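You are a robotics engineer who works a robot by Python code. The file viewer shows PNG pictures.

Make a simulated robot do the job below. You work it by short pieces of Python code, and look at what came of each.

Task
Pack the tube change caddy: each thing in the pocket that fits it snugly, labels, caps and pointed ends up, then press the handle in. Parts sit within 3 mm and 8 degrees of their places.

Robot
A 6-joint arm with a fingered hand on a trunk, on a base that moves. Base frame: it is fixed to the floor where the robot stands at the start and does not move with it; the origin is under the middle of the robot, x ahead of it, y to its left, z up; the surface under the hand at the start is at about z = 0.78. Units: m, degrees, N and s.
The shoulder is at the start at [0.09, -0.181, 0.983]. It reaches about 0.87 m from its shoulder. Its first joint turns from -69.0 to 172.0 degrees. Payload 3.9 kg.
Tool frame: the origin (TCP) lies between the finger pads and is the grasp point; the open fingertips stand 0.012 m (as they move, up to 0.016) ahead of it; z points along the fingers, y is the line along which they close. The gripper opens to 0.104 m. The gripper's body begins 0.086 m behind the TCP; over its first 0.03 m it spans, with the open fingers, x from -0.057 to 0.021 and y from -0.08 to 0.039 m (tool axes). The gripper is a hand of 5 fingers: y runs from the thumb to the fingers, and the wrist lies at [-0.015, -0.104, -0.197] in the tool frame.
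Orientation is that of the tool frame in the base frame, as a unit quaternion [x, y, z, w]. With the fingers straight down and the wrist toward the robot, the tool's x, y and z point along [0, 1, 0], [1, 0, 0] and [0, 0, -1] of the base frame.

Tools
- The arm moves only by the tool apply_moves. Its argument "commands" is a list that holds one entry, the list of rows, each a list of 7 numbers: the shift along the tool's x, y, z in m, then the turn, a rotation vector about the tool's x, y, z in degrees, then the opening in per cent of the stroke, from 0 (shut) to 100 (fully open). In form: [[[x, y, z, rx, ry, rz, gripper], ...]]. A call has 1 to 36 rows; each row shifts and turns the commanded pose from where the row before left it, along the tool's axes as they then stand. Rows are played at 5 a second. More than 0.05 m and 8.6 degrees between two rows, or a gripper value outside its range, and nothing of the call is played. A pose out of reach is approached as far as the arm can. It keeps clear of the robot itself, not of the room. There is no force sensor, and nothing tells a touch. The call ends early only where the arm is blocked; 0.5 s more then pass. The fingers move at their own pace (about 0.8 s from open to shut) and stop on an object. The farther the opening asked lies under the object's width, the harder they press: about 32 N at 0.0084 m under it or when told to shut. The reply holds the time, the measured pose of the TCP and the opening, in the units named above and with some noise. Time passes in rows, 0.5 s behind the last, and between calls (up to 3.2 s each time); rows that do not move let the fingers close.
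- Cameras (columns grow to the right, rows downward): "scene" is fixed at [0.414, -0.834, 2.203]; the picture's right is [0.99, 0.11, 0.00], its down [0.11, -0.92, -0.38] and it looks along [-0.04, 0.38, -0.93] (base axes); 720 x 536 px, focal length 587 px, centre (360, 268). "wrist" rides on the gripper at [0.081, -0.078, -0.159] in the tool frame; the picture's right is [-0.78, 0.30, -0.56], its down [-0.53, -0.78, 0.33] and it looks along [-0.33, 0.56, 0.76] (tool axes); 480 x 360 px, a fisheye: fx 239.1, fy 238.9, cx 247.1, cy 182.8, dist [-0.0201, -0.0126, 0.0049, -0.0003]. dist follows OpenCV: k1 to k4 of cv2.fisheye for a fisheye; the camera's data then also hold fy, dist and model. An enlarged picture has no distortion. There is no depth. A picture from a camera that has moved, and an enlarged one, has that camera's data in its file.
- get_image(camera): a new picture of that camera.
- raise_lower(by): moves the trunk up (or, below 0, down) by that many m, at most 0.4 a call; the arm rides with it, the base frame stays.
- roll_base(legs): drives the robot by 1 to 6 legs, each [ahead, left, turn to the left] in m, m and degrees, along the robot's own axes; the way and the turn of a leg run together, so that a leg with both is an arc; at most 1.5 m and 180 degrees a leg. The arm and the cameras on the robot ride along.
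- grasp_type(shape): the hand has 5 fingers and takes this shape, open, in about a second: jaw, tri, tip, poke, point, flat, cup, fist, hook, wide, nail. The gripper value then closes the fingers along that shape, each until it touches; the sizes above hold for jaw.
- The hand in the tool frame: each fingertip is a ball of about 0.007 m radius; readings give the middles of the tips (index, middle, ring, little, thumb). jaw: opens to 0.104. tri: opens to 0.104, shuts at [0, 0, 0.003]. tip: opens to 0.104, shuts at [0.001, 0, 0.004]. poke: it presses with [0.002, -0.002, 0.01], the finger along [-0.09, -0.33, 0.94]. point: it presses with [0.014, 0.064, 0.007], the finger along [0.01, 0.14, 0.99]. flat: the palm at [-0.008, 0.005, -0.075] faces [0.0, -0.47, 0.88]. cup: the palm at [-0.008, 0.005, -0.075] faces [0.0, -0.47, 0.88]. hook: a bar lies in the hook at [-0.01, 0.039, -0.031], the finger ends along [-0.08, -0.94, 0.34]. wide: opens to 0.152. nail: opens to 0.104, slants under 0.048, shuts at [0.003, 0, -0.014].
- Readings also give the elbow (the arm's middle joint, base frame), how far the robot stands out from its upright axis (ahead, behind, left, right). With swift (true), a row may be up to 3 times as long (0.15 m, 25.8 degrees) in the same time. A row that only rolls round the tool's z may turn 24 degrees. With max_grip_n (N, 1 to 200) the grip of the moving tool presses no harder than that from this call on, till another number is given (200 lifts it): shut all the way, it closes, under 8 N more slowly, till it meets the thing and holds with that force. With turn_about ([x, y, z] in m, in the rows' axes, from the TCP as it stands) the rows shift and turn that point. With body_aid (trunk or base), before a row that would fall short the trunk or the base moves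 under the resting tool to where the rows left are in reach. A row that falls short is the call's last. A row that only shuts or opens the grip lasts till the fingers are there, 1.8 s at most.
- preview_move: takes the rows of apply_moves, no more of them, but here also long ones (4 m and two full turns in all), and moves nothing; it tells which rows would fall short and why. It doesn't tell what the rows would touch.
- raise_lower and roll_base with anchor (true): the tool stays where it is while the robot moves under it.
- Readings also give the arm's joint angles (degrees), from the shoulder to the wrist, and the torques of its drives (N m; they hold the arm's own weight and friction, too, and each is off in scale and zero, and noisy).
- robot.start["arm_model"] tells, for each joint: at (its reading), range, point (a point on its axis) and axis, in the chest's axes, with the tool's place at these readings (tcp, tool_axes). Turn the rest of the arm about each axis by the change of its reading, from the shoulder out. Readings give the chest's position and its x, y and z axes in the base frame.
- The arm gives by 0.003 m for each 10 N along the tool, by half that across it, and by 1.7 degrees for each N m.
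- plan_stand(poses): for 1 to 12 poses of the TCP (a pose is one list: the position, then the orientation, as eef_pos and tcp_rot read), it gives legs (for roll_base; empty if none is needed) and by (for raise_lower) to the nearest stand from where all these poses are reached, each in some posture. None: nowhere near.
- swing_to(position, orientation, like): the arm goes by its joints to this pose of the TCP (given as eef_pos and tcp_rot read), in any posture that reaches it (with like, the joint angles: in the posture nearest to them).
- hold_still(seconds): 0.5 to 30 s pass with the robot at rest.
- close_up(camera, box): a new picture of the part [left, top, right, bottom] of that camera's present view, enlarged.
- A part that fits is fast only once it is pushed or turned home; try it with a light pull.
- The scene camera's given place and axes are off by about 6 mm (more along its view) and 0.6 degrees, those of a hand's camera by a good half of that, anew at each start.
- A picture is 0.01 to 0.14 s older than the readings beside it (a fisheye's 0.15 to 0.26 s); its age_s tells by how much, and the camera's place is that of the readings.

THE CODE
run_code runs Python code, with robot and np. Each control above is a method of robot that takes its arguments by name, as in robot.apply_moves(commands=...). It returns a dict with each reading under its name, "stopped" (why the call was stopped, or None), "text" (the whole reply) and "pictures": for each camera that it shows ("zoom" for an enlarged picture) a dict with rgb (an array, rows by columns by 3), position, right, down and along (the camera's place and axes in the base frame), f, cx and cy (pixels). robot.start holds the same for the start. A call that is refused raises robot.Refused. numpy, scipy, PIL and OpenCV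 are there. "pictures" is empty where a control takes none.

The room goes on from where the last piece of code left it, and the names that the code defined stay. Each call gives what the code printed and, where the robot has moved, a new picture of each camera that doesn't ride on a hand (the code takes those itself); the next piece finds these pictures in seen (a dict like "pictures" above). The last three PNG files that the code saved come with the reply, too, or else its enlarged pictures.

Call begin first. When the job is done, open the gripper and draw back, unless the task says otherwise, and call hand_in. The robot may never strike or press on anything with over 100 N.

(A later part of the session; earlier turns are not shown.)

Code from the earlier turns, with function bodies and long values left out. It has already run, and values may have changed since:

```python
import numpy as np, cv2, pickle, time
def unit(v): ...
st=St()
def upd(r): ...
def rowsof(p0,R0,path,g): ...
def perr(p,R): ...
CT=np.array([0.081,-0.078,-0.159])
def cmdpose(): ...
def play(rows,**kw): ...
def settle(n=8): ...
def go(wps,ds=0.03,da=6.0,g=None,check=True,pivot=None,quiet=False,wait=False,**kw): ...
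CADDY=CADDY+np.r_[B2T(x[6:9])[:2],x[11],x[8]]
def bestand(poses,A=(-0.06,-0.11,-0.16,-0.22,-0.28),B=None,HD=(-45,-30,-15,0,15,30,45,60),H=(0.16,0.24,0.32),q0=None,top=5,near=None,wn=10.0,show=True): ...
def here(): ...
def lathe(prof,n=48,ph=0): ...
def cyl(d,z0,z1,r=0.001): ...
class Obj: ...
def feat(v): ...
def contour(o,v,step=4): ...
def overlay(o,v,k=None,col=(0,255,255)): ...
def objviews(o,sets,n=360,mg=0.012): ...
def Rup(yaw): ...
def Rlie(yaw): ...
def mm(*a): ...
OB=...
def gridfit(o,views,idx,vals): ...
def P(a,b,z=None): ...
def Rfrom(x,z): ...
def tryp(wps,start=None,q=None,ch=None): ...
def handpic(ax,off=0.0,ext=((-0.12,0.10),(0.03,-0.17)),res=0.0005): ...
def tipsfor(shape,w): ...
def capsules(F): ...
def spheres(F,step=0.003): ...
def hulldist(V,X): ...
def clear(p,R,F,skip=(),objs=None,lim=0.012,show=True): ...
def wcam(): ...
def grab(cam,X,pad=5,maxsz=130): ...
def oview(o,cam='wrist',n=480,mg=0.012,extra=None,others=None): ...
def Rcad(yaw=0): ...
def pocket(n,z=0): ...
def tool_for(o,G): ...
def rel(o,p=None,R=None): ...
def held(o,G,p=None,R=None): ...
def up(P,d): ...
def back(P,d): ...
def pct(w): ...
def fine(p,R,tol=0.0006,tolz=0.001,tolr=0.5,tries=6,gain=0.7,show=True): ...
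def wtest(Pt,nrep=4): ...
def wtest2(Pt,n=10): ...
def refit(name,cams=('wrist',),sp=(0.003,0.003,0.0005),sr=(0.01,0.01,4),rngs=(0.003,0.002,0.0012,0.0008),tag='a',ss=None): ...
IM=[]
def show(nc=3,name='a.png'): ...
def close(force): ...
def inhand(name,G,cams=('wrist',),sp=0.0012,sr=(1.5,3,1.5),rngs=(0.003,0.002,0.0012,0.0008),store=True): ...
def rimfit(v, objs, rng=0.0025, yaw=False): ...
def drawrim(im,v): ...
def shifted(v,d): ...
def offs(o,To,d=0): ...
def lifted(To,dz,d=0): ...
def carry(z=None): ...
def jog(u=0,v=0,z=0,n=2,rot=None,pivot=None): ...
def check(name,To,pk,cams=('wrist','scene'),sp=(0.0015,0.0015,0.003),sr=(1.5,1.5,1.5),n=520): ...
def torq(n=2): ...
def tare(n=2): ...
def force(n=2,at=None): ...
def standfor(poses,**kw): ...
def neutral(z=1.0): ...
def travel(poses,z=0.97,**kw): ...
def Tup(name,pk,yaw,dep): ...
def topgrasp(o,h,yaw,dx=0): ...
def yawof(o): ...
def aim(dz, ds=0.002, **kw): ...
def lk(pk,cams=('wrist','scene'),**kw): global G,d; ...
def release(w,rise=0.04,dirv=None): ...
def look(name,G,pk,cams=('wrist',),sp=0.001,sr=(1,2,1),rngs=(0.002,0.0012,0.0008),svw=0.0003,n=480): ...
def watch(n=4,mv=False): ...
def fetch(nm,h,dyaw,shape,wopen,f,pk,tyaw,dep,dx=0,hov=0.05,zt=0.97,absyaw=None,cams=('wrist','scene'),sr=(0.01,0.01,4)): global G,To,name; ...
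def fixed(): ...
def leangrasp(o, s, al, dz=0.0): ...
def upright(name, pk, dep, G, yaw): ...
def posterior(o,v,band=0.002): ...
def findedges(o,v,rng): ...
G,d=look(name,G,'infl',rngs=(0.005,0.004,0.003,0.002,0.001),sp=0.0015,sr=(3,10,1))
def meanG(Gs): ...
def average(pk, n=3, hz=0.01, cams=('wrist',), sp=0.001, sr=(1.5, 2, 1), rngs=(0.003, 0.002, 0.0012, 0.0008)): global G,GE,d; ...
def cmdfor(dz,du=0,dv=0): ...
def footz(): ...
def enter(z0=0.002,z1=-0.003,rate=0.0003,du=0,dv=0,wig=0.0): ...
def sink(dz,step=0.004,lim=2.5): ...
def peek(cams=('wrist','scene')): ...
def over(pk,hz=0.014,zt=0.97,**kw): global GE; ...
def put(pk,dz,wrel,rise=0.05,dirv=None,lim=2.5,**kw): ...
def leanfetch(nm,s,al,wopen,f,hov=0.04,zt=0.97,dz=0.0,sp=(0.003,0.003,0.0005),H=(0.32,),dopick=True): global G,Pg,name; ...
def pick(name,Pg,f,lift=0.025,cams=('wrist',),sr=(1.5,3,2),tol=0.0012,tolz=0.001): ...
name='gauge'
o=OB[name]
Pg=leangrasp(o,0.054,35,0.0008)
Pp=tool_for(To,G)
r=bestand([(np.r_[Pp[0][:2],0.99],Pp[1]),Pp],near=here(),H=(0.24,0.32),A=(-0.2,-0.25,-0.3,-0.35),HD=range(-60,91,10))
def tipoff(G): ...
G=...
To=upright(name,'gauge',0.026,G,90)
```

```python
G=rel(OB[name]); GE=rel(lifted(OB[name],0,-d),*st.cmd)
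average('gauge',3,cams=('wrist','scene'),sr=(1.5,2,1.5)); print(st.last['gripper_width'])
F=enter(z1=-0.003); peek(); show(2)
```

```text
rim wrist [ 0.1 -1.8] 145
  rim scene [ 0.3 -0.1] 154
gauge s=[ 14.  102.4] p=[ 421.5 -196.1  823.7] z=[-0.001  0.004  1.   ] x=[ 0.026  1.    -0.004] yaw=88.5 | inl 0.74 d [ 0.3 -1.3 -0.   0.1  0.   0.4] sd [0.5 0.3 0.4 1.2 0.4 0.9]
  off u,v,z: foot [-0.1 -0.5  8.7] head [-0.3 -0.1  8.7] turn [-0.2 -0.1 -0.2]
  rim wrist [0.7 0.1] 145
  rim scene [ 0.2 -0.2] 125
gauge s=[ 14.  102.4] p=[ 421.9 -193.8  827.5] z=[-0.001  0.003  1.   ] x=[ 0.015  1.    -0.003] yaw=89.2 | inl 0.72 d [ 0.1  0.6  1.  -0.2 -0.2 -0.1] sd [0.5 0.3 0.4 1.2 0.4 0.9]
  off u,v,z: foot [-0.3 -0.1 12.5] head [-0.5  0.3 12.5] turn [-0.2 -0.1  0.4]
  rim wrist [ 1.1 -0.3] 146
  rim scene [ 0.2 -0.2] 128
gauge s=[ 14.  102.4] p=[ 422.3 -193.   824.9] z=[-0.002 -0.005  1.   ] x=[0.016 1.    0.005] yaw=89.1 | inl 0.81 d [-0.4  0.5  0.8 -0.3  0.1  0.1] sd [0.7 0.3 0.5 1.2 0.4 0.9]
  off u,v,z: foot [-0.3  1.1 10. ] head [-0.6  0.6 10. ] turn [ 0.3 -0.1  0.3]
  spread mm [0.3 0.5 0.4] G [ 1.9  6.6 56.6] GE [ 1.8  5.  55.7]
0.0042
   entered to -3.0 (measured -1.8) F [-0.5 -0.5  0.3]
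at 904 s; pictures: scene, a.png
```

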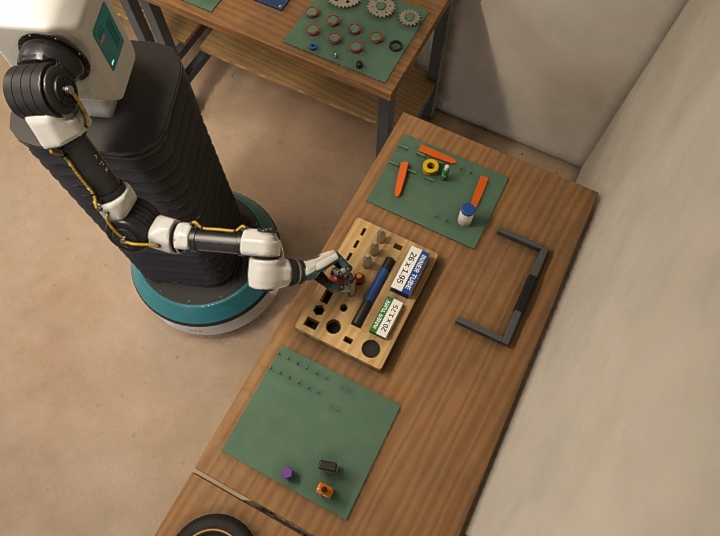

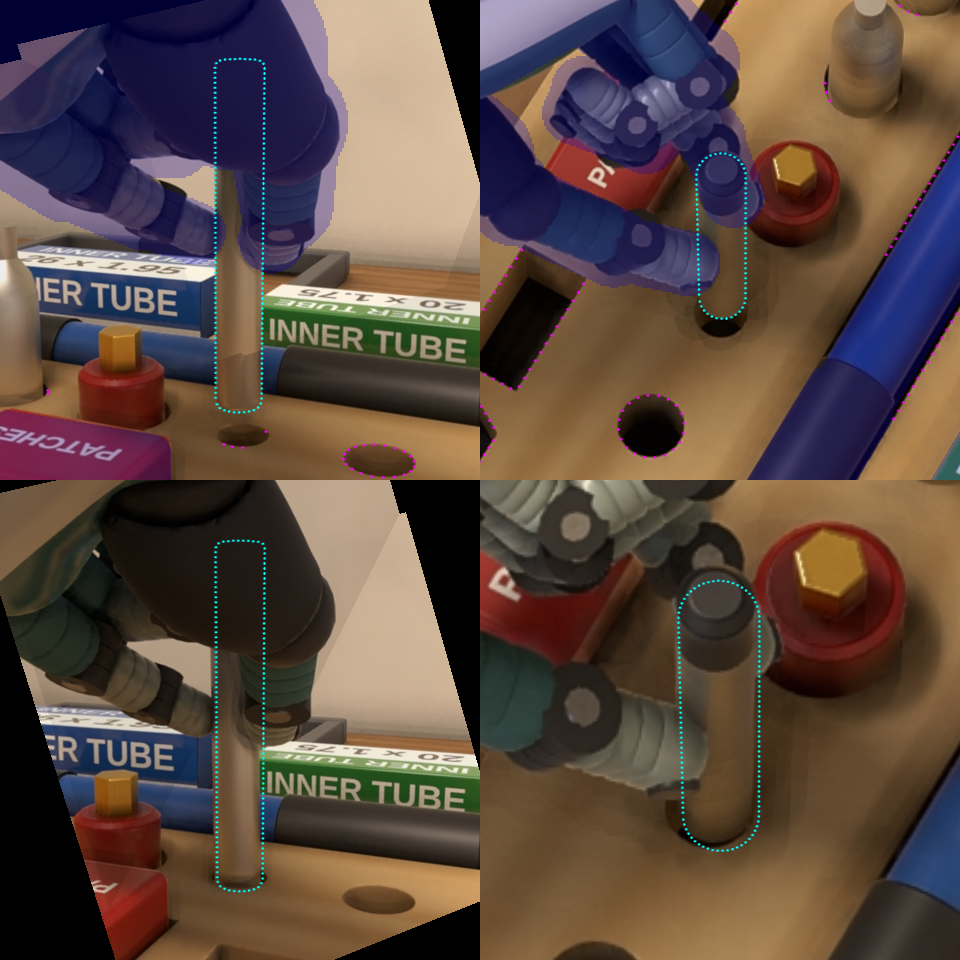

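```python
path=[cmdfor(z,du,0.3) for z,du in [(-0.002,-0.5),(-0.002,-1.2),(-0.0025,-1.5),(-0.003,-1.2),(-0.004,-1.0),(-0.005,-0.8)]]
play(rowsof(*st.cmd,path,st.grip)); settle(); print(force(2),(held(OB[name],GE).p[2]-CADDY[3])*1000,st.last['gripper_width']); peek(); show(2)
```

```text
[-0.1 -0.3  0.2] -1.335609830927842 0.0042
at 907 s; pictures: scene, a.png
```

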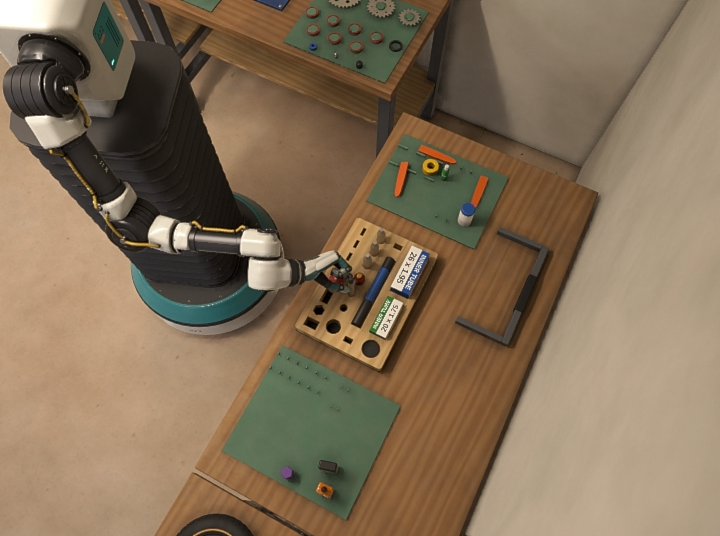

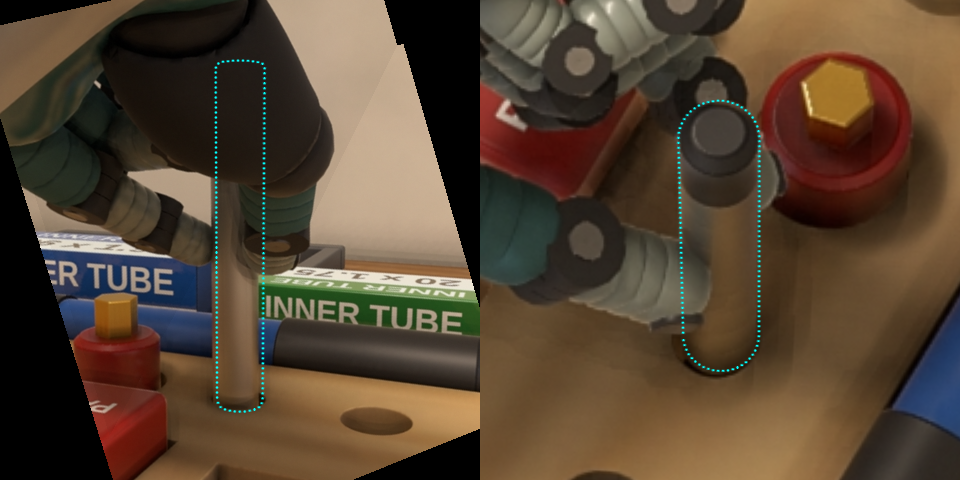

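```python
print(perr(*st.cmd), st.tau, st.last['joint torques'], cmdpose()[0]-st.cmd[0])
ok=sink(-0.009,step=0.002); print(ok,perr(*st.cmd),st.last['joint torques'],st.last['gripper_width']); peek(); show(2)
```

```text
(array([ 0.0001, -0.0006, -0.0037]), array([ 0.0764,  0.0775, -0.3523])) [12.53   6.38  -0.045  6.51  -0.22   0.78   0.085] [12.53, 6.09, -0.09, 6.51, -0.2, 0.75, 0.08] [0.0008 0.0006 0.0017]
   foot -7.0 (measured -5.2) F [-0.  -0.1  0.1]
   foot -9.0 (measured -7.6) F [-0.4 -0.5  0.3]
True (array([ 0.    ,  0.0009, -0.0014]), array([ 0.0764,  0.0775, -0.3523])) [12.51, 5.71, -0.11, 6.55, -0.19, 0.76, 0.08] 0.0042
at 910 s; pictures: scene, a.png
```

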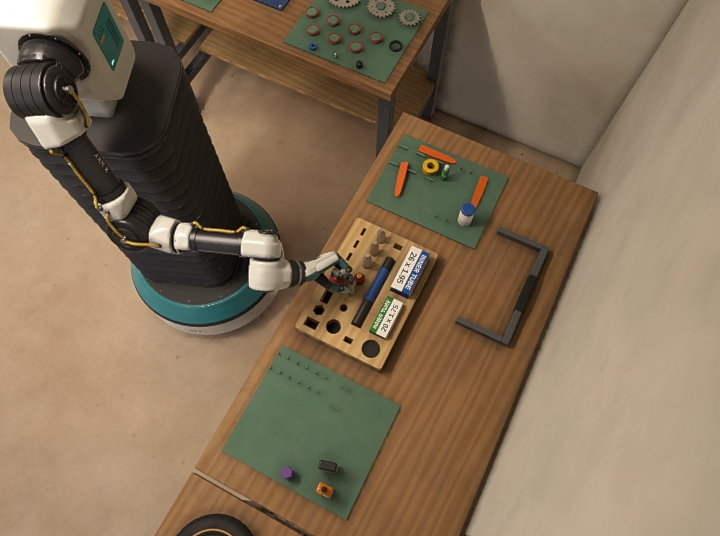

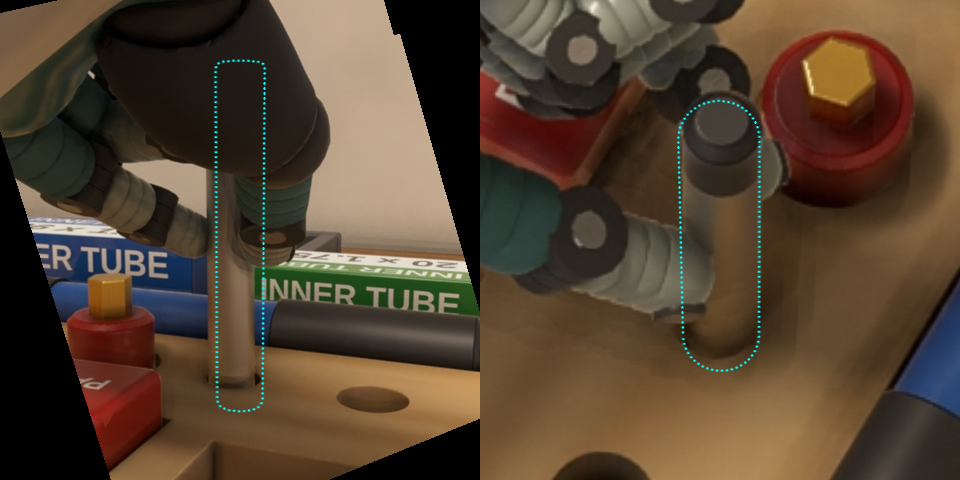

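```python
if sink(-0.025):
    release(0.026,0.06,-st.cmd[1][:,2]); check(name,To,'gauge')
else: peek()
show(2)
```

```text
foot -13.0 (measured -10.4) F [ 0.6  0.  -0.3]
   foot -17.0 (measured -18.0) F [-0.  -0.4  0.1]
   foot -21.0 (measured -20.2) F [-0.3 -0.6  0.4]
   foot -25.0 (measured -23.9) F [-0.1 -0.7  0.3]
at [ 0.3673 -0.191   0.8796] err mm [ 0.9 -0.6 -0.1] deg [-0.1 -0.1  0.4] q [  3  21   0  96  48 -40 -98] w 0.0273
  rim wrist [-2.8 -2.3] 51
  rim scene [-0.3 -0.2] 42
gauge s=[ 14.  102.4] p=[ 421.4 -193.5  786.5] z=[0.005 0.002 1.   ] x=[ 0.022  1.    -0.002] yaw=88.7 | inl 0.58 d [ 0.2  0.4 -2.5 -0.1  0.3 -0. ] sd [0.6 0.3 1.4 0.5 0.7 1.5]
  off u,v,z: foot [-0.1  0.3 -2.5] head [ 0.4  0.5 -2.5] turn [-0.1  0.3 -0. ]
at 922 s; pictures: scene, a.png
```

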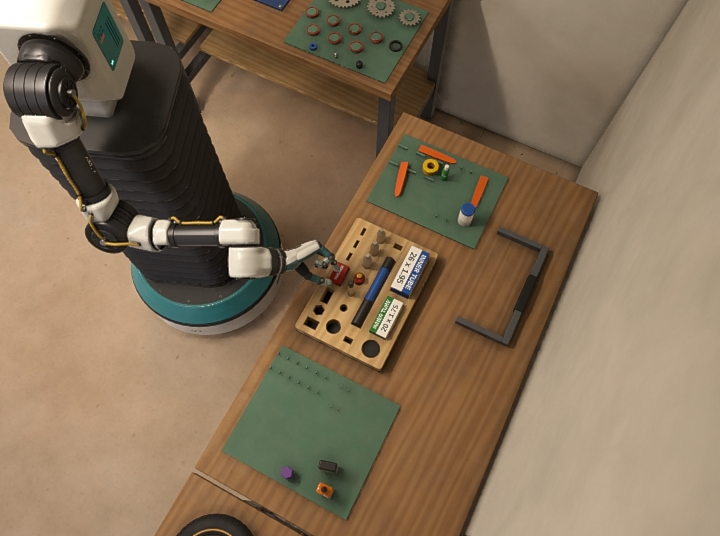

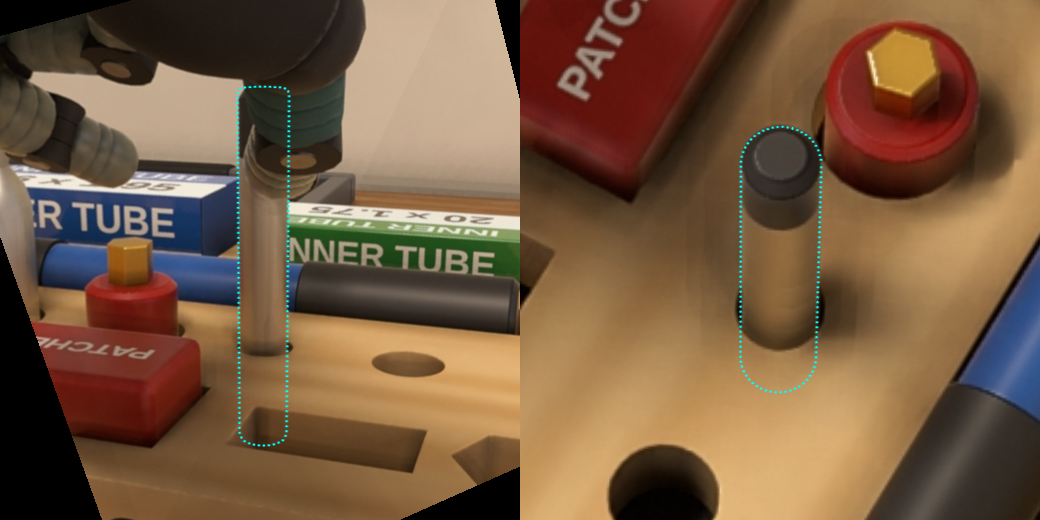

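```python
OB['gauge']=To.copy()
PLAN={'glue':(0.040,'tip',0.018,'glue',0.024),'multi':(0.060,'tri',0.020,'multi',0.026),'hex':(0.027,'tri',0.024,'hex',0.018),'orange':(0.050,'tri',0.032,'orange',0.026),'jar':(0.058,'tri',0.036,'jar',0.026)}
W=dict(OB)
for n,(h,sh,w,pk,dep) in PLAN.items():
    o=W[n]; print(n,'yaw',round(yawof(o),1))
    picks={'glue':[0,30,60,90],'multi':[yawof(o)-90,yawof(o)+90],'hex':[yawof(o)-30,yawof(o)+30,yawof(o)+90],'orange':[yawof(o),yawof(o)-90,yawof(o)+90],'jar':[0,30,60]}[n]
    for y in picks: print('  pick',round(y),clear(*topgrasp(o,h,y),tipsfor(sh,w+0.011),skip=[n],objs=W,show=False,lim=0.02)[:3])
    T=Obj(o.kind,o.s,pocket(pk,-dep),Rcad({'multi':90,'hex':30}.get(n,0)))
    for y in {'glue':[-30,0,30],'multi':[0],'hex':[-60,0,60],'orange':[0,-90,90],'jar':[-30,0,30]}[n]: print('  place',y,clear(*topgrasp(T,h,y+CADDY[2]),tipsfor(sh,w+0.008),skip=[n],objs=W,show=False,lim=0.02)[:3])
    W[n]=T
```

```text
glue yaw 1.8
  pick 0 [(14.7, 'tape', 'th3')]
  pick 30 [(18.0, 'tape', 'th3')]
  pick 60 []
  pick 90 []
  place -30 [(8.6, 'caddy', 'ix3'), (14.0, 'gauge', 'th1b'), (14.3, 'pump', 'ix3')]
  place 0 [(8.6, 'caddy', 'ix3'), (12.1, 'pump', 'ix3')]
  place 30 [(8.6, 'caddy', 'ix3'), (14.2, 'gauge', 'ix1'), (14.5, 'pump', 'ix3')]
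multi yaw 15.0
  pick -75 [(4.9, 'orange', 'mid3')]
  pick 105 [(5.4, 'orange', 'th2')]
  place 0 [(7.5, 'glue', 'mid2'), (10.6, 'gauge', 'ix1')]
hex yaw -13.3
  pick -43 [(19.6, 'matB', 'ix3')]
  pick 17 [(19.6, 'matB', 'ix3')]
  pick 77 [(19.6, 'matB', 'ix3')]
  place -60 [(-3.9, 'multi', 'th2'), (1.6, 'caddy', 'ix3')]
  place 0 [(1.6, 'caddy', 'ix3'), (14.1, 'glue', 'ix1'), (14.1, 'multi', 'ix3')]
  place 60 [(-11.5, 'multi', 'ix3'), (1.6, 'caddy', 'ix3'), (9.7, 'glue', 'mid1')]
orange yaw 2.6
  pick 3 []
  pick -87 []
  pick 93 []
  place 0 [(16.6, 'caddy', 'ix3')]
  place -90 [(1.7, 'hex', 'th3'), (15.9, 'multi', 'th2'), (16.6, 'caddy', 'ix3')]
  place 90 [(1.7, 'hex', 'mid3'), (11.2, 'multi', 'mid2'), (16.6, 'caddy', 'ix3')]
jar yaw -0.2
  pick 0 []
  pick 30 []
  pick 60 []
  place -30 [(15.7, 'hex', 'th3'), (17.4, 'orange', 'th3')]
  place 0 [(4.0, 'orange', 'th3'), (17.9, 'hex', 'th3')]
  place 30 [(4.2, 'orange', 'th3')]
at 922 s; pictures: none, as the robot has not moved
```

```python
OB['glue'].R=Rup(0); OB['glue'].s[0]=0.018
neutral(0.99)
fetch('glue',0.040,0,'tip',0.030,6,'glue',0,0.024,absyaw=40,sr=(0.01,0.01,0.01),cams=('wrist',),hov=0.055,zt=0.98)
To=upright(name,'glue',0.024,G,0)
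over('glue',zt=0.98); average('glue',4); show(3)
```

```text
clear: []
  clear: [(8.4, 'gauge', 'ix1'), (8.6, 'caddy', 'ix3')]
(-0.15, 0.09, 40.0, 0.32) 28.4 [ 31.  11.  86.  12. -80.  -1.] [ 27.   9.  63.  11. -54.  -5.]
base [-0.152  0.096 39.6  ] trunk 0.316 tcp [0.4756 0.201  0.9898]
at [0.4959 0.2338 0.8861] err mm [ 0.8 -0.9  2.4] deg [-0.2 -0.   0.2] q [ 27  10   0  77  11 -66  -3] w 0.0297
glue s=[18.  50.1 10.7 64. ] p=[494.7 236.  785.2] z=[0. 0. 1.] x=[1. 0. 0.] yaw=0.0 | inl 0.97 d [-0.4  1.3 -0.2  0.   0.   0. ] sd [0.2 0.1 0.4 0.  0.  0. ]
at [0.4945 0.2351 0.8277] err mm [-0.2 -0.9 -0.8] deg [-0.2  0.1  0.2] q [ 27   9   0  66  11 -56  -5] w 0.0297
  closed w 0.0148 tips [[-0.0004, 0.0147, 0.0036], [-0.0081, -0.0017, -0.0598], [0.0, -0.0147, 0.0033]]
glue s=[18.  50.1 10.7 64. ] p=[494.4 236.  811.7] z=[0.011 0.022 1.   ] x=[ 1.    -0.001 -0.01 ] yaw=-0.1 | inl 0.98 d [-1.8 -0.4 -0.9  1.3 -0.6  0.1] sd [0.5 0.5 0.9 0.4 0.5 2. ]
(-0.15, 0.09, 10.0, 0.32) 33.9 [ 14.  34. 100.  26. -76.  16.] [ 12.  24.  79.  19. -54.   8.]
base [-0.152  0.088  9.6  ] trunk 0.316 tcp [ 0.4804 -0.1153  0.9787]
at [ 0.423  -0.2337  0.8746] err mm [ 2.4  0.8 -0.9] deg [0.  0.1 0.1] q [ 12  26   0  88  20 -62  10] w 0.015
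  rim wrist [-1.3 -0.9] 97
glue s=[18.  50.1 10.7 64. ] p=[ 420.2 -234.2  824.6] z=[ 0.019 -0.014  1.   ] x=[ 0.754 -0.656 -0.023] yaw=-41.0 | inl 0.86 d [ 0.5 -0.9  0.7  1.   0.8  0. ] sd [0.5 0.5 0.9 0.8 0.8 1. ]
  off u,v,z: foot [0.6 2.6 9.7] head [2.  1.6 9.7] turn [0.8 1.1 0.1]
  rim wrist [ 0.7 -0.2] 79
glue s=[18.  50.1 10.7 64. ] p=[ 421.8 -236.6  826. ] z=[-0.018  0.012  1.   ] x=[ 0.754 -0.657  0.021] yaw=-41.1 | inl 0.91 d [ 0.8  1.7 -0.3 -0.8 -0.7 -0. ] sd [0.4 0.4 0.8 0.4 0.5 1. ]
  off u,v,z: foot [ 0.2 -0.6 11. ] head [-1.   0.2 11. ] turn [-0.7 -1.   0.1]
  rim wrist [0.1 0.5] 97
glue s=[18.  50.1 10.7 64. ] p=[ 421.  -236.3  823.4] z=[-0.034  0.003  0.999] x=[ 0.754 -0.656  0.027] yaw=-41.0 | inl 0.88 d [ 1.8 -0.2  1.3 -1.7 -0.3 -0. ] sd [0.4 0.4 0.8 0.4 0.4 1. ]
  off u,v,z: foot [ 0.1 -1.   8.4] head [-2.3 -0.8  8.4] turn [-0.1 -1.9  0.1]
  rim wrist [-0.1 -0.5] 78
glue s=[18.  50.1 10.7 64. ] p=[ 420.6 -237.1  826.3] z=[-0.021  0.004  1.   ] x=[ 0.754 -0.656  0.018] yaw=-41.0 | inl 0.84 d [ 0.1 -0.7  0.6 -1.1 -0.1 -0. ] sd [0.4 0.4 0.8 0.5 0.4 1. ]
  off u,v,z: foot [-0.2 -0.8 11.3] head [-1.6 -0.6 11.3] turn [-0.2 -1.2  0.1]
  spread mm [0.6 0.1 0.7] G [ 0.2 -0.2 42.7] GE [-0.4 -0.6 42.7]
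at 965 s; pictures: scene, a.png
```

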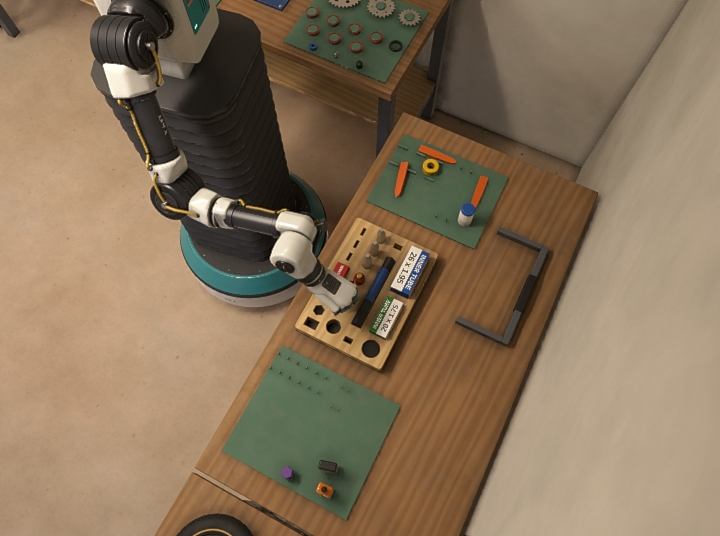

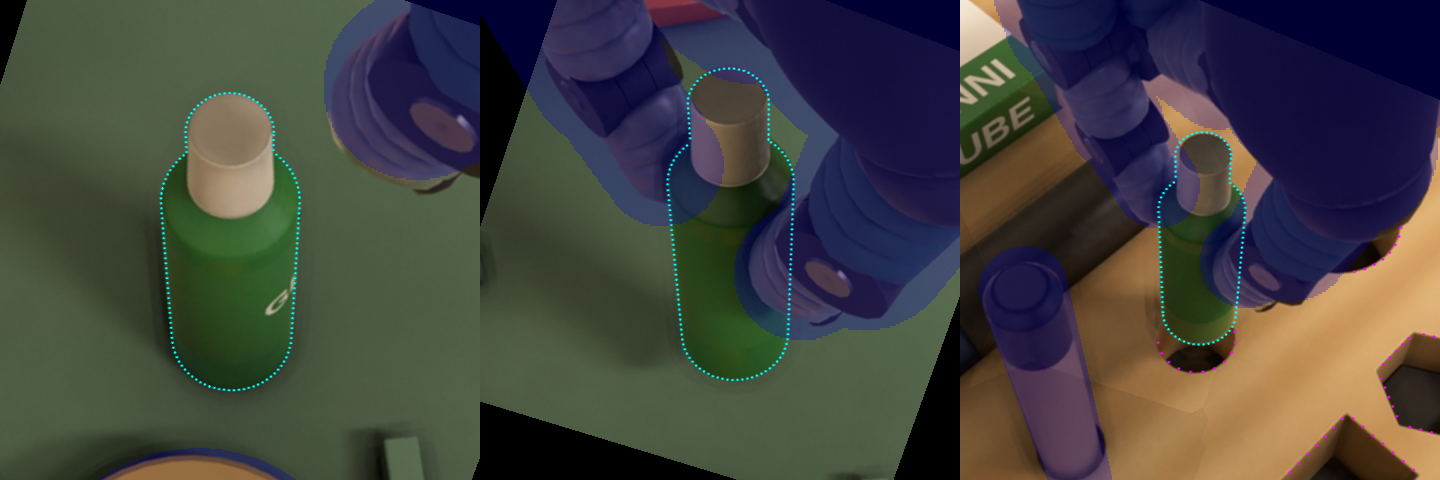

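```python
put('glue',-0.0225,0.028,rise=0.075); show(3)
```

```text
entered to -3.0 (measured -3.1) F [-0.1 -0.1  0.1]
   foot -7.0 (measured -7.5) F [ 0.1 -0.1 -0.1]
   foot -11.0 (measured -10.9) F [-0.   0.  -0.1]
   foot -15.0 (measured -14.9) F [ 0.1 -0.1 -0. ]
   foot -19.0 (measured -19.3) F [ 0.3 -0.2 -0.3]
   foot -22.5 (measured -22.1) F [ 0.2 -0.1 -0.3]
at [ 0.4208 -0.2375  0.9103] err mm [ 0.7 -1.5  0.2] deg [0.2 0.1 0.3] q [ 13  29   0  93  22 -68  12] w 0.0275
  rim wrist [-0.3  0.5] 18
  rim scene [-0.5  0.1] 23
glue s=[18.  50.1 10.7 64. ] p=[ 421.2 -235.9  790.6] z=[-0.002 -0.003  1.   ] x=[ 0.753 -0.658 -0.   ] yaw=-41.1 | inl 0.94 d [ 0.2 -0.2 -0.4  0.1 -0.1  0. ] sd [0.7 0.8 1.8 0.7 0.7 1.5]
  off u,v,z: foot [ 0.3 -0.1 -0.4] head [ 0.2 -0.3 -0.4] turn [ 0.1 -0.1  0. ]
at 985 s; pictures: scene, a.png
```

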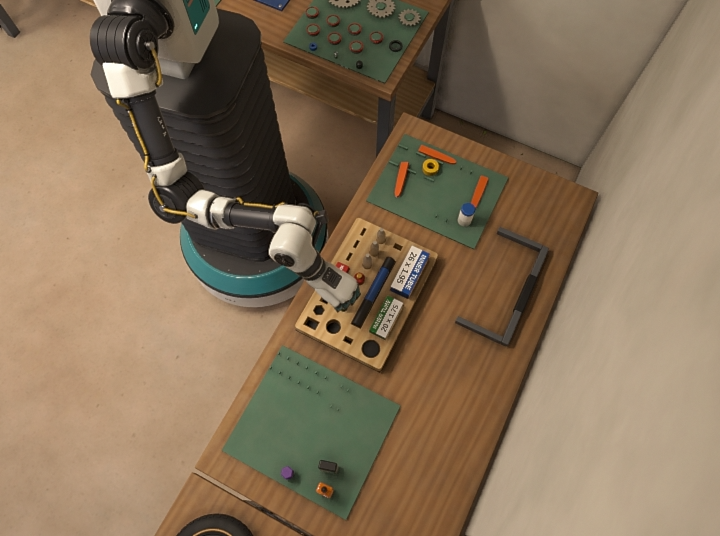

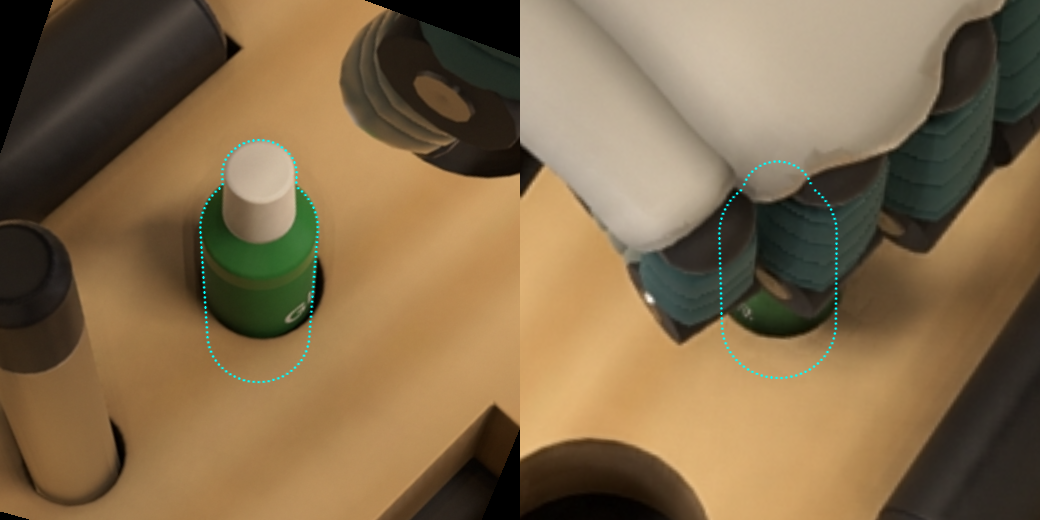

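```python
OB['hex'].s[:]=mm(24,33.5)
fetch('hex',0.0265,30,'tip',0.036,8,'hex',-30,0.018,cams=('wrist',),zt=0.98)
over('hex',zt=0.98); average('hex',4,sr=(1.5,2,2)); show(3)
```

```text
clear: []
  clear: [(1.1, 'caddy', 'ix3')]
(-0.11, -0.33, 10.0, 0.32) 31.7 [ 21.  33.  93.  37. -77.  -5.] [ 20.  24.  68.  34. -54. -19.]
base [-0.111 -0.325  9.7  ] trunk 0.316 tcp [ 0.4611 -0.6516  0.9783]
at [ 0.4837 -0.6374  0.8675] err mm [ 1.4 -0.3  1.5] deg [ 0.2  0.1 -0.1] q [ 19  27   0  79  34 -63 -13] w 0.0336
hex s=[24.  33.5] p=[ 482.9 -635.7  786.4] z=[0. 0. 1.] x=[ 0.972 -0.234  0.   ] yaw=-13.5 | inl 0.96 d [ 0.6  1.4  0.2  0.   0.  -0.2] sd [0.2 0.1 0.4 0.  0.  0.8]
at [ 0.4829 -0.635   0.8163] err mm [0.  0.7 0.1] deg [0.2 0.1 0.1] q [ 20  24   0  70  34 -56 -18] w 0.0336
  closed w 0.019 tips [[-0.0001, 0.0162, 0.0043], [-0.0085, -0.0033, -0.059], [0.0, -0.0177, 0.0027]]
hex s=[24.  33.5] p=[ 481.8 -635.2  808. ] z=[ 0.017 -0.018  1.   ] x=[ 0.973 -0.229 -0.021] yaw=-13.2 | inl 0.97 d [ 0.2 -0.1 -0.5  0.6  1.3 -0.3] sd [0.6 0.5 0.8 0.8 0.8 1. ]
(-0.25, -0.03, 10.0, 0.32) 31.0 [ 27.  14.  89.   7. -80.   9.] [ 23.  11.  67.   4. -53.   9.]
base [-0.247 -0.023  9.4  ] trunk 0.316 tcp [ 0.3425 -0.3354  0.9784]
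at [ 0.3708 -0.2678  0.8642] err mm [ 2.1 -0.3  0.9] deg [0. 0. 0.] q [ 23  12   0  76   5 -62   8] w 0.0202
  rim wrist [-0.3 -0.6] 47
hex s=[24.  33.5] p=[ 369.1 -269.   825.4] z=[0.022 0.005 1.   ] x=[ 0.856 -0.516 -0.017] yaw=-31.1 | inl 0.99 d [-1.4 -0.9 -0.6  1.2 -0.3  0.2] sd [0.5 0.5 0.7 0.9 0.9 1.2]
  off u,v,z: foot [ 1.1 -0.4 10.5] head [ 2.2 -0.1 10.4] turn [-0.3  1.3 -0.2]
  rim wrist [-0.7  0.1] 49
hex s=[24.  33.5] p=[ 366.4 -268.5  826.4] z=[ 0.001 -0.006  1.   ] x=[ 0.846 -0.534 -0.004] yaw=-32.3 | inl 0.54 d [ 1.  -1.1  1.3 -0.   0.2  1.2] sd [0.5 0.5 0.7 1.1 1.  1.5]
  off u,v,z: foot [-1.3 -0.7 11.4] head [-1.2 -1.  11.4] turn [ 0.3  0.1 -1.4]
  rim wrist [ 0.7 -0.3] 42
hex s=[24.  33.5] p=[ 367.1 -269.   824.7] z=[ 0.004 -0.001  1.   ] x=[ 0.858 -0.513 -0.004] yaw=-30.9 | inl 0.62 d [-0.   0.3 -0.3  0.2  0.3  0.1] sd [0.5 0.6 0.7 1.1 1.  1.5]
  off u,v,z: foot [-1.9 -0.7  9.8] head [-1.7 -0.8  9.8] turn [ 0.1  0.3 -0. ]
  rim wrist [-0.8 -0.3] 36
hex s=[24.  33.5] p=[ 368.5 -267.4  825.9] z=[-0.013  0.013  1.   ] x=[ 0.858 -0.513  0.018] yaw=-30.9 | inl 0.91 d [ 0.9  0.2  1.  -0.9 -0.6  0. ] sd [0.5 0.5 0.7 0.9 0.8 1.2]
  off u,v,z: foot [ 0.9  0.9 10.9] head [ 0.2  1.6 10.9] turn [-0.8 -0.8 -0. ]
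  spread mm [0.6 1.  0.3] G [ 0.8  1.8 29.6] GE [-0.8  0.7 29.1]
at 1018 s; pictures: scene, a.png
```

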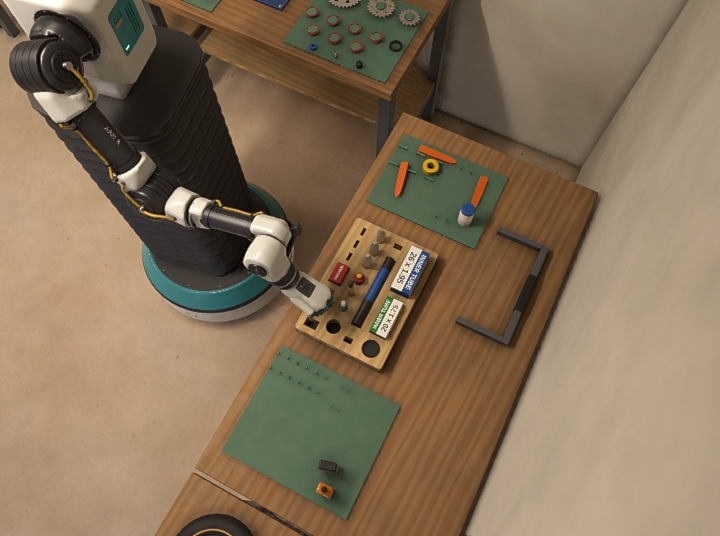

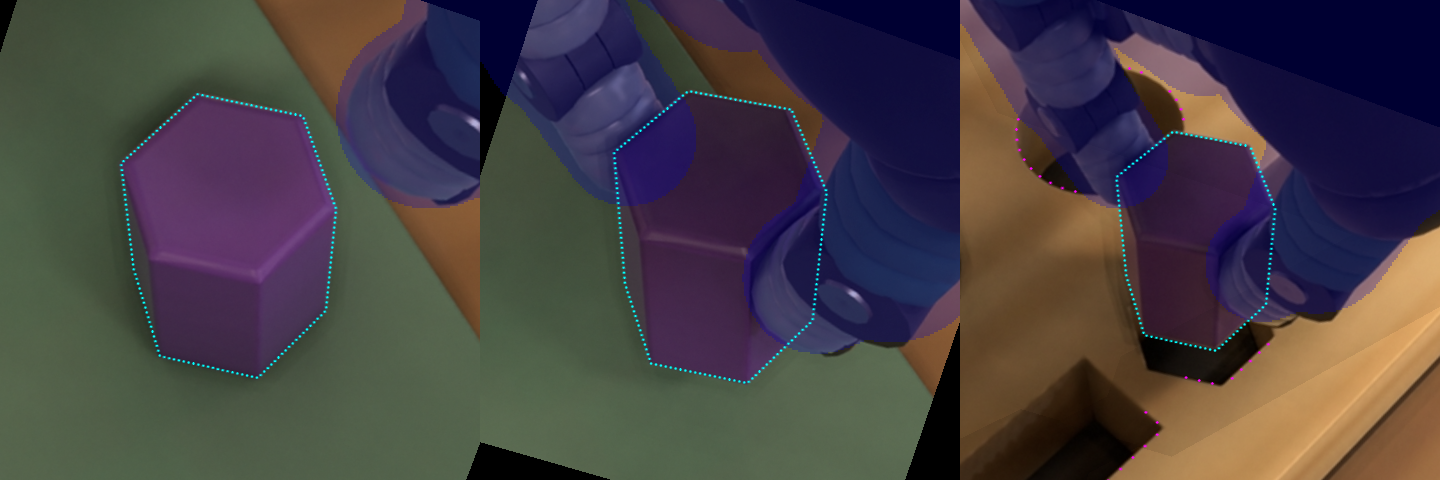

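```python
put('hex',-0.014,0.034,rise=0.06); show(3)
```

```text
entered to -3.0 (measured -3.4) F [-0.  -0.1 -0. ]
   foot -7.0 (measured -6.8) F [ 0.1  0.1 -0.2]
   foot -11.0 (measured -10.9) F [-0.1 -0.   0.2]
   foot -14.0 (measured -12.6) F [ 0.2 -0.1  0. ]
at [ 0.3688 -0.266   0.8903] err mm [0.8 1.  0.3] deg [ 0.1  0.5 -0.1] q [ 22  12   0  81   6 -66   8] w 0.0349
  rim wrist [0.4 0.1] 44
  rim scene [-0.1  0.1] 26
hex s=[24.  33.5] p=[ 368.5 -267.8  797.1] z=[-0.002 -0.004  1.   ] x=[ 0.851 -0.525 -0.   ] yaw=-31.7 | inl 1.00 d [ 0.1  0.1  0.2  0.2 -0.1 -0.8] sd [0.7 0.7 1.5 1.3 1.3 0.9]
  off u,v,z: foot [0.1 0.1 0.2] head [ 0.  -0.   0.2] turn [ 0.2 -0.1 -0.8]
at 1036 s; pictures: scene, a.png
```

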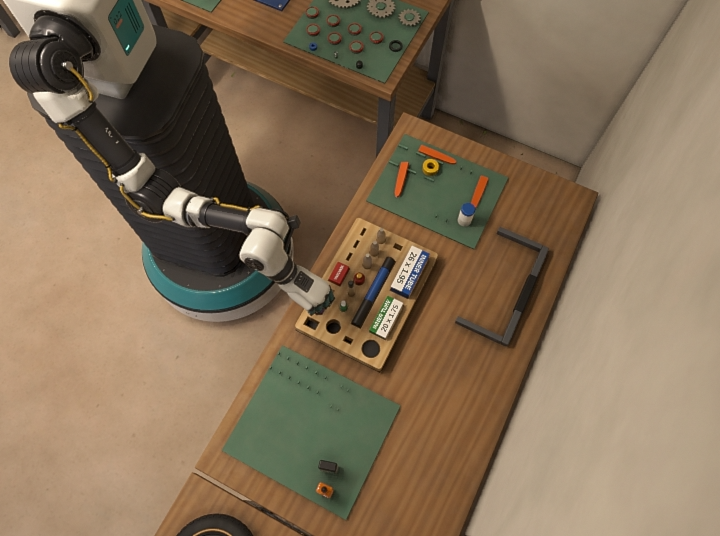

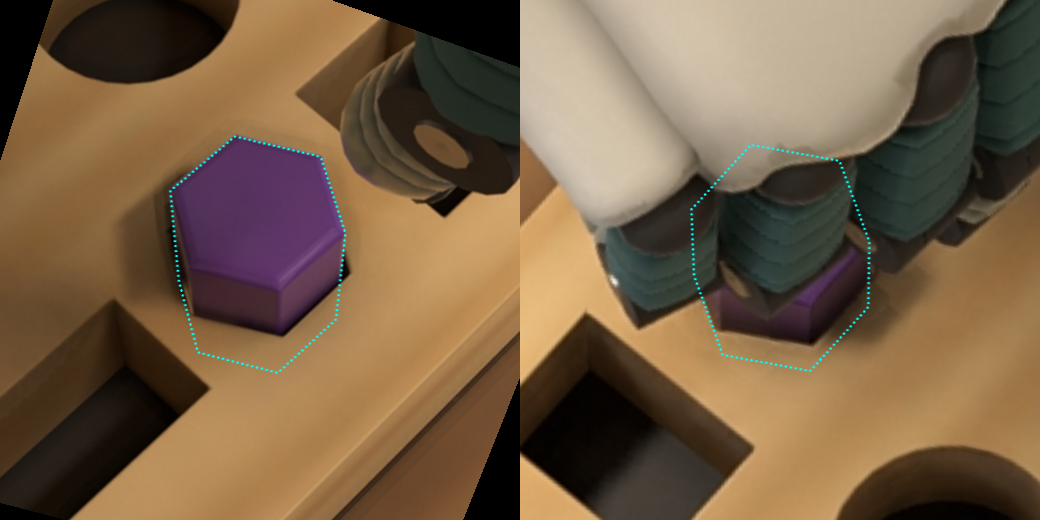

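```python
o=OB['orange']; o.s[:]=mm(32,22,58,81); o.p[2]=0.786
clear(*topgrasp(o,0.0515,yawof(o),0.0015),tipsfor('tip',0.040));
fetch('orange',0.0515,0,'tip',0.044,8,'orange',0,0.026,dx=0.0015,cams=('wrist',),zt=0.99,hov=0.06)
over('orange',zt=0.99); average('orange',4,sr=(1.5,2,2)); show(3)
```

```text
clear: [(2.8, 'orange', 'mid2')]
  clear: []
  clear: []
(-0.07, -0.33, 20.0, 0.32) 28.8 [ 17.  43.  90.  32. -72.  18.] [ 17.  32.  68.  25. -51.   8.]
base [-0.072 -0.336 19.7  ] trunk 0.316 tcp [ 0.5796 -0.4591  0.9909]
at [ 0.5761 -0.6344  0.9017] err mm [ 0.4 -0.4  0.9] deg [ 0.2 -0.   0. ] q [ 15  36   0  82  27 -62  14] w 0.0435
oil s=[32. 22. 58. 81.] p=[ 575.6 -632.3  785.6] z=[0. 0. 1.] x=[ 1.    -0.005  0.   ] yaw=-0.3 | inl 0.73 d [-0.   0.3 -0.4  0.   0.  -2.8] sd [0.2 0.2 0.5 0.  0.  0.7]
at [ 0.5752 -0.6334  0.8413] err mm [-0.4  0.4  0.9] deg [-0.2  0.1  0.1] q [ 16  31   0  72  21 -54  13] w 0.0435
  closed w 0.0289 tips [[0.0009, 0.0197, 0.0043], [-0.0086, -0.0037, -0.0576], [0.0002, -0.0219, 0.0017]]
oil s=[32. 22. 58. 81.] p=[ 574.1 -632.5  808.8] z=[0.004 0.009 1.   ] x=[ 1.     0.025 -0.004] yaw=1.4 | inl 0.80 d [-0.4 -1.5  1.1  0.2 -0.5 -1.7] sd [0.4 0.5 0.8 0.3 0.3 0.9]
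(-0.25, -0.09, 20.0, 0.32) 31.8 [ 17.  29. 100.  14. -82.  25.] [ 13.  21.  80.   8. -59.  22.]
base [-0.253 -0.083 20.2  ] trunk 0.316 tcp [ 0.3961 -0.3758  0.9901]
at [ 0.3691 -0.3054  0.8905] err mm [ 0.3  1.4 -0.2] deg [0.3 0.2 0.2] q [ 13  25   0  89  11 -68  24] w 0.029
  rim wrist [ 0.5 -0.1] 87
oil s=[32. 22. 58. 81.] p=[ 367.7 -306.   826.8] z=[ 0.004 -0.     1.   ] x=[ 1.    -0.021 -0.004] yaw=-1.2 | inl 0.70 d [-0.5 -0.4  0.5 -0.  -0.2  0.4] sd [0.4 0.5 0.8 0.4 0.3 1. ]
  off u,v,z: foot [-0.4  0.1 11.8] head [-0.   0.1 11.8] turn [ 0.   0.2 -0.3]
  rim wrist [-0.4  0.1] 99
oil s=[32. 22. 58. 81.] p=[ 368.6 -305.8  825.1] z=[-0.008  0.003  1.   ] x=[ 1.    -0.022  0.008] yaw=-1.3 | inl 0.74 d [ 0.1 -0.1  0.6 -0.2  0.1  0.2] sd [0.4 0.5 0.8 0.5 0.3 1. ]
  off u,v,z: foot [ 1.3  0.1 10.2] head [ 0.5  0.4 10.2] turn [-0.1 -0.5 -0.4]
  rim wrist [-0.2  0.9] 103
oil s=[32. 22. 58. 81.] p=[ 369.3 -304.8  822.3] z=[-0.007 -0.007  1.   ] x=[ 1.    -0.022  0.007] yaw=-1.2 | inl 0.70 d [ 1.3  0.6  0.7 -0.6  0.8  0.6] sd [0.4 0.5 0.8 0.4 0.3 1. ]
  off u,v,z: foot [1.8 0.3 7.4] head [ 1.1 -0.4  7.4] turn [ 0.4 -0.4 -0.4]
  rim wrist [-0.7  0.8] 92
oil s=[32. 22. 58. 81.] p=[ 367.3 -304.9  824.2] z=[-0.006  0.001  1.   ] x=[ 1.    -0.018  0.006] yaw=-1.1 | inl 0.71 d [ 0.7  0.3  0.7 -0.3  0.1  0.2] sd [0.4 0.5 0.8 0.4 0.3 1. ]
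  off u,v,z: foot [0.4 0.2 9.3] head [-0.2  0.3  9.3] turn [-0.  -0.4 -0.2]
  spread mm [0.2 0.9 1.5] G [ 1.2 -0.9 57.9] GE [ 0.4 -1.1 57. ]
at 1069 s; pictures: scene, a.png
```

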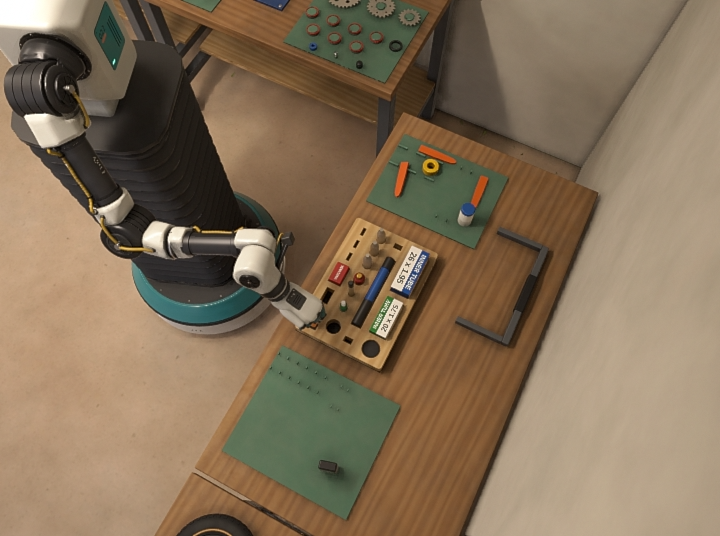

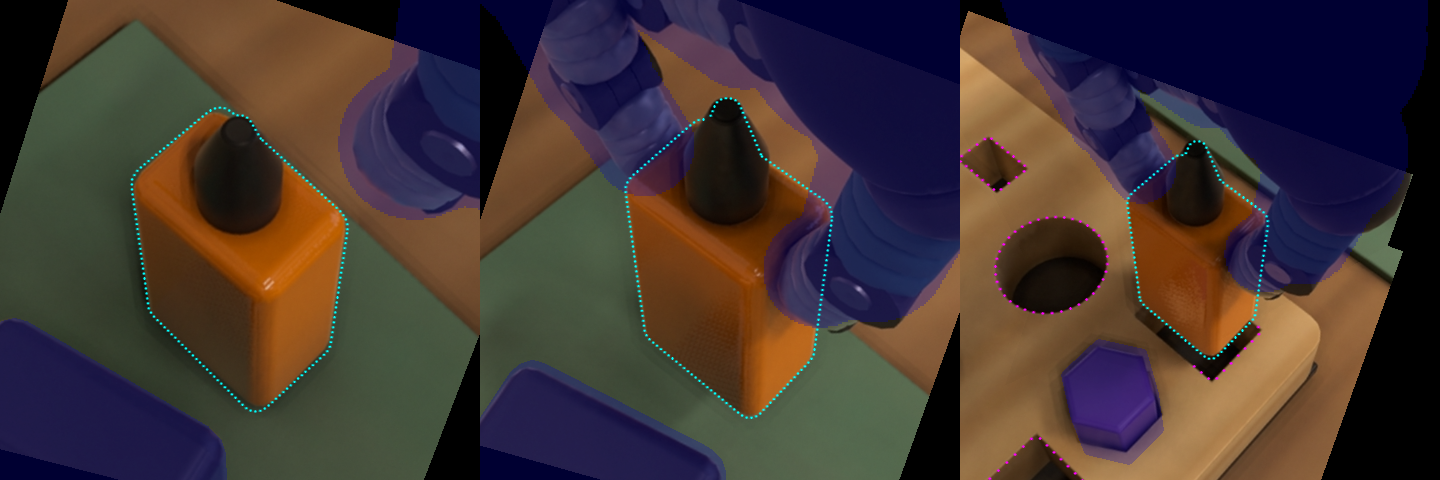

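```python
OB[name].s[:]=mm(31.4,21.6,58,81); To.s[:]=OB[name].s
dv=G[1]@unit(CT+[0,0,-0.025]); G=(G[0]-dv*0.0028,G[1]); GE=(GE[0]-dv*0.0028,GE[1])
average('orange',3,sp=(0.001,0.0012,0.0005),sr=(1.5,2,2))
put('orange',-0.0245,0.042,rise=0.07); show(3)
```

```text
rim wrist [-0.8 -0.9] 108
oil s=[31.4 21.6 58.  81. ] p=[ 367.4 -306.5  824. ] z=[-0.011  0.012  1.   ] x=[ 1.    -0.012  0.011] yaw=-0.7 | inl 0.80 d [-1.4  0.2 -0.1 -0.5 -0.6 -0.2] sd [0.3 0.3 0.5 0.3 0.3 1. ]
  off u,v,z: foot [0.5 0.4 9. ] head [-0.6  1.5  9. ] turn [-0.7 -0.6  0.2]
  rim wrist [ 0.7 -0.6] 109
oil s=[31.4 21.6 58.  81. ] p=[ 368.4 -307.   826.4] z=[-0.016  0.008  1.   ] x=[1.    0.007 0.016] yaw=0.4 | inl 0.85 d [ 0.4  1.2  0.  -1.2 -0.5 -1.1] sd [0.3 0.5 0.5 0.6 0.3 1. ]
  off u,v,z: foot [ 0.1 -0.5 11.5] head [-1.5  0.2 11.5] turn [-0.4 -0.9  1.3]
  rim wrist [-1.1 -1.1] 112
oil s=[31.4 21.6 58.  81. ] p=[ 366.3 -308.   824.5] z=[ 0.006 -0.01   1.   ] x=[ 1.    -0.018 -0.006] yaw=-1.0 | inl 0.87 d [-0.2 -0.7  0.1  0.5  0.2 -0.1] sd [0.3 0.3 0.5 0.3 0.3 1. ]
  off u,v,z: foot [-0.3 -0.9  9.6] head [ 0.3 -1.8  9.5] turn [ 0.6  0.4 -0.2]
  spread mm [0.5 0.1 0.2] G [ 1.7 -0.7 55.6] GE [ 1.9 -2.7 55.6]
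   entered to -3.0 (measured -2.6) F [-0.1 -0.   0.1]
   foot -7.0 (measured -6.7) F [ 0.2 -0.  -0.2]
   foot -11.0 (measured -10.3) F [ 0.1 -0.2 -0.1]
   foot -15.0 (measured -14.7) F [ 0.2 -0.2 -0.3]
   foot -19.0 (measured -18.6) F [ 0.  -0.  -0.1]
   foot -23.0 (measured -21.5) F [ 0.2 -0.2 -0.3]
   foot -24.5 (measured -24.8) F [ 0.1 -0.1 -0.2]
at [ 0.3667 -0.3069  0.9165] err mm [-2.9  1.8  0.4] deg [-0.1 -0.  -0.2] q [ 14  27   0  93  13 -73  25] w 0.0407
  rim wrist [0.8 1.3] 21
  rim scene [-0.1 -0.2] 21
oil s=[31.4 21.6 58.  81. ] p=[ 367.4 -306.   787.1] z=[ 0.    -0.013  1.   ] x=[ 1.    -0.015 -0.   ] yaw=-0.9 | inl 0.88 d [-0.3 -0.5 -1.9  0.7  0.   0. ] sd [0.5 0.6 1.4 0.6 0.7 0.8]
  off u,v,z: foot [-0.3 -0.  -1.9] head [-0.2 -1.2 -1.9] turn [0.7 0.  0. ]
at 1096 s; pictures: scene, a.png
```

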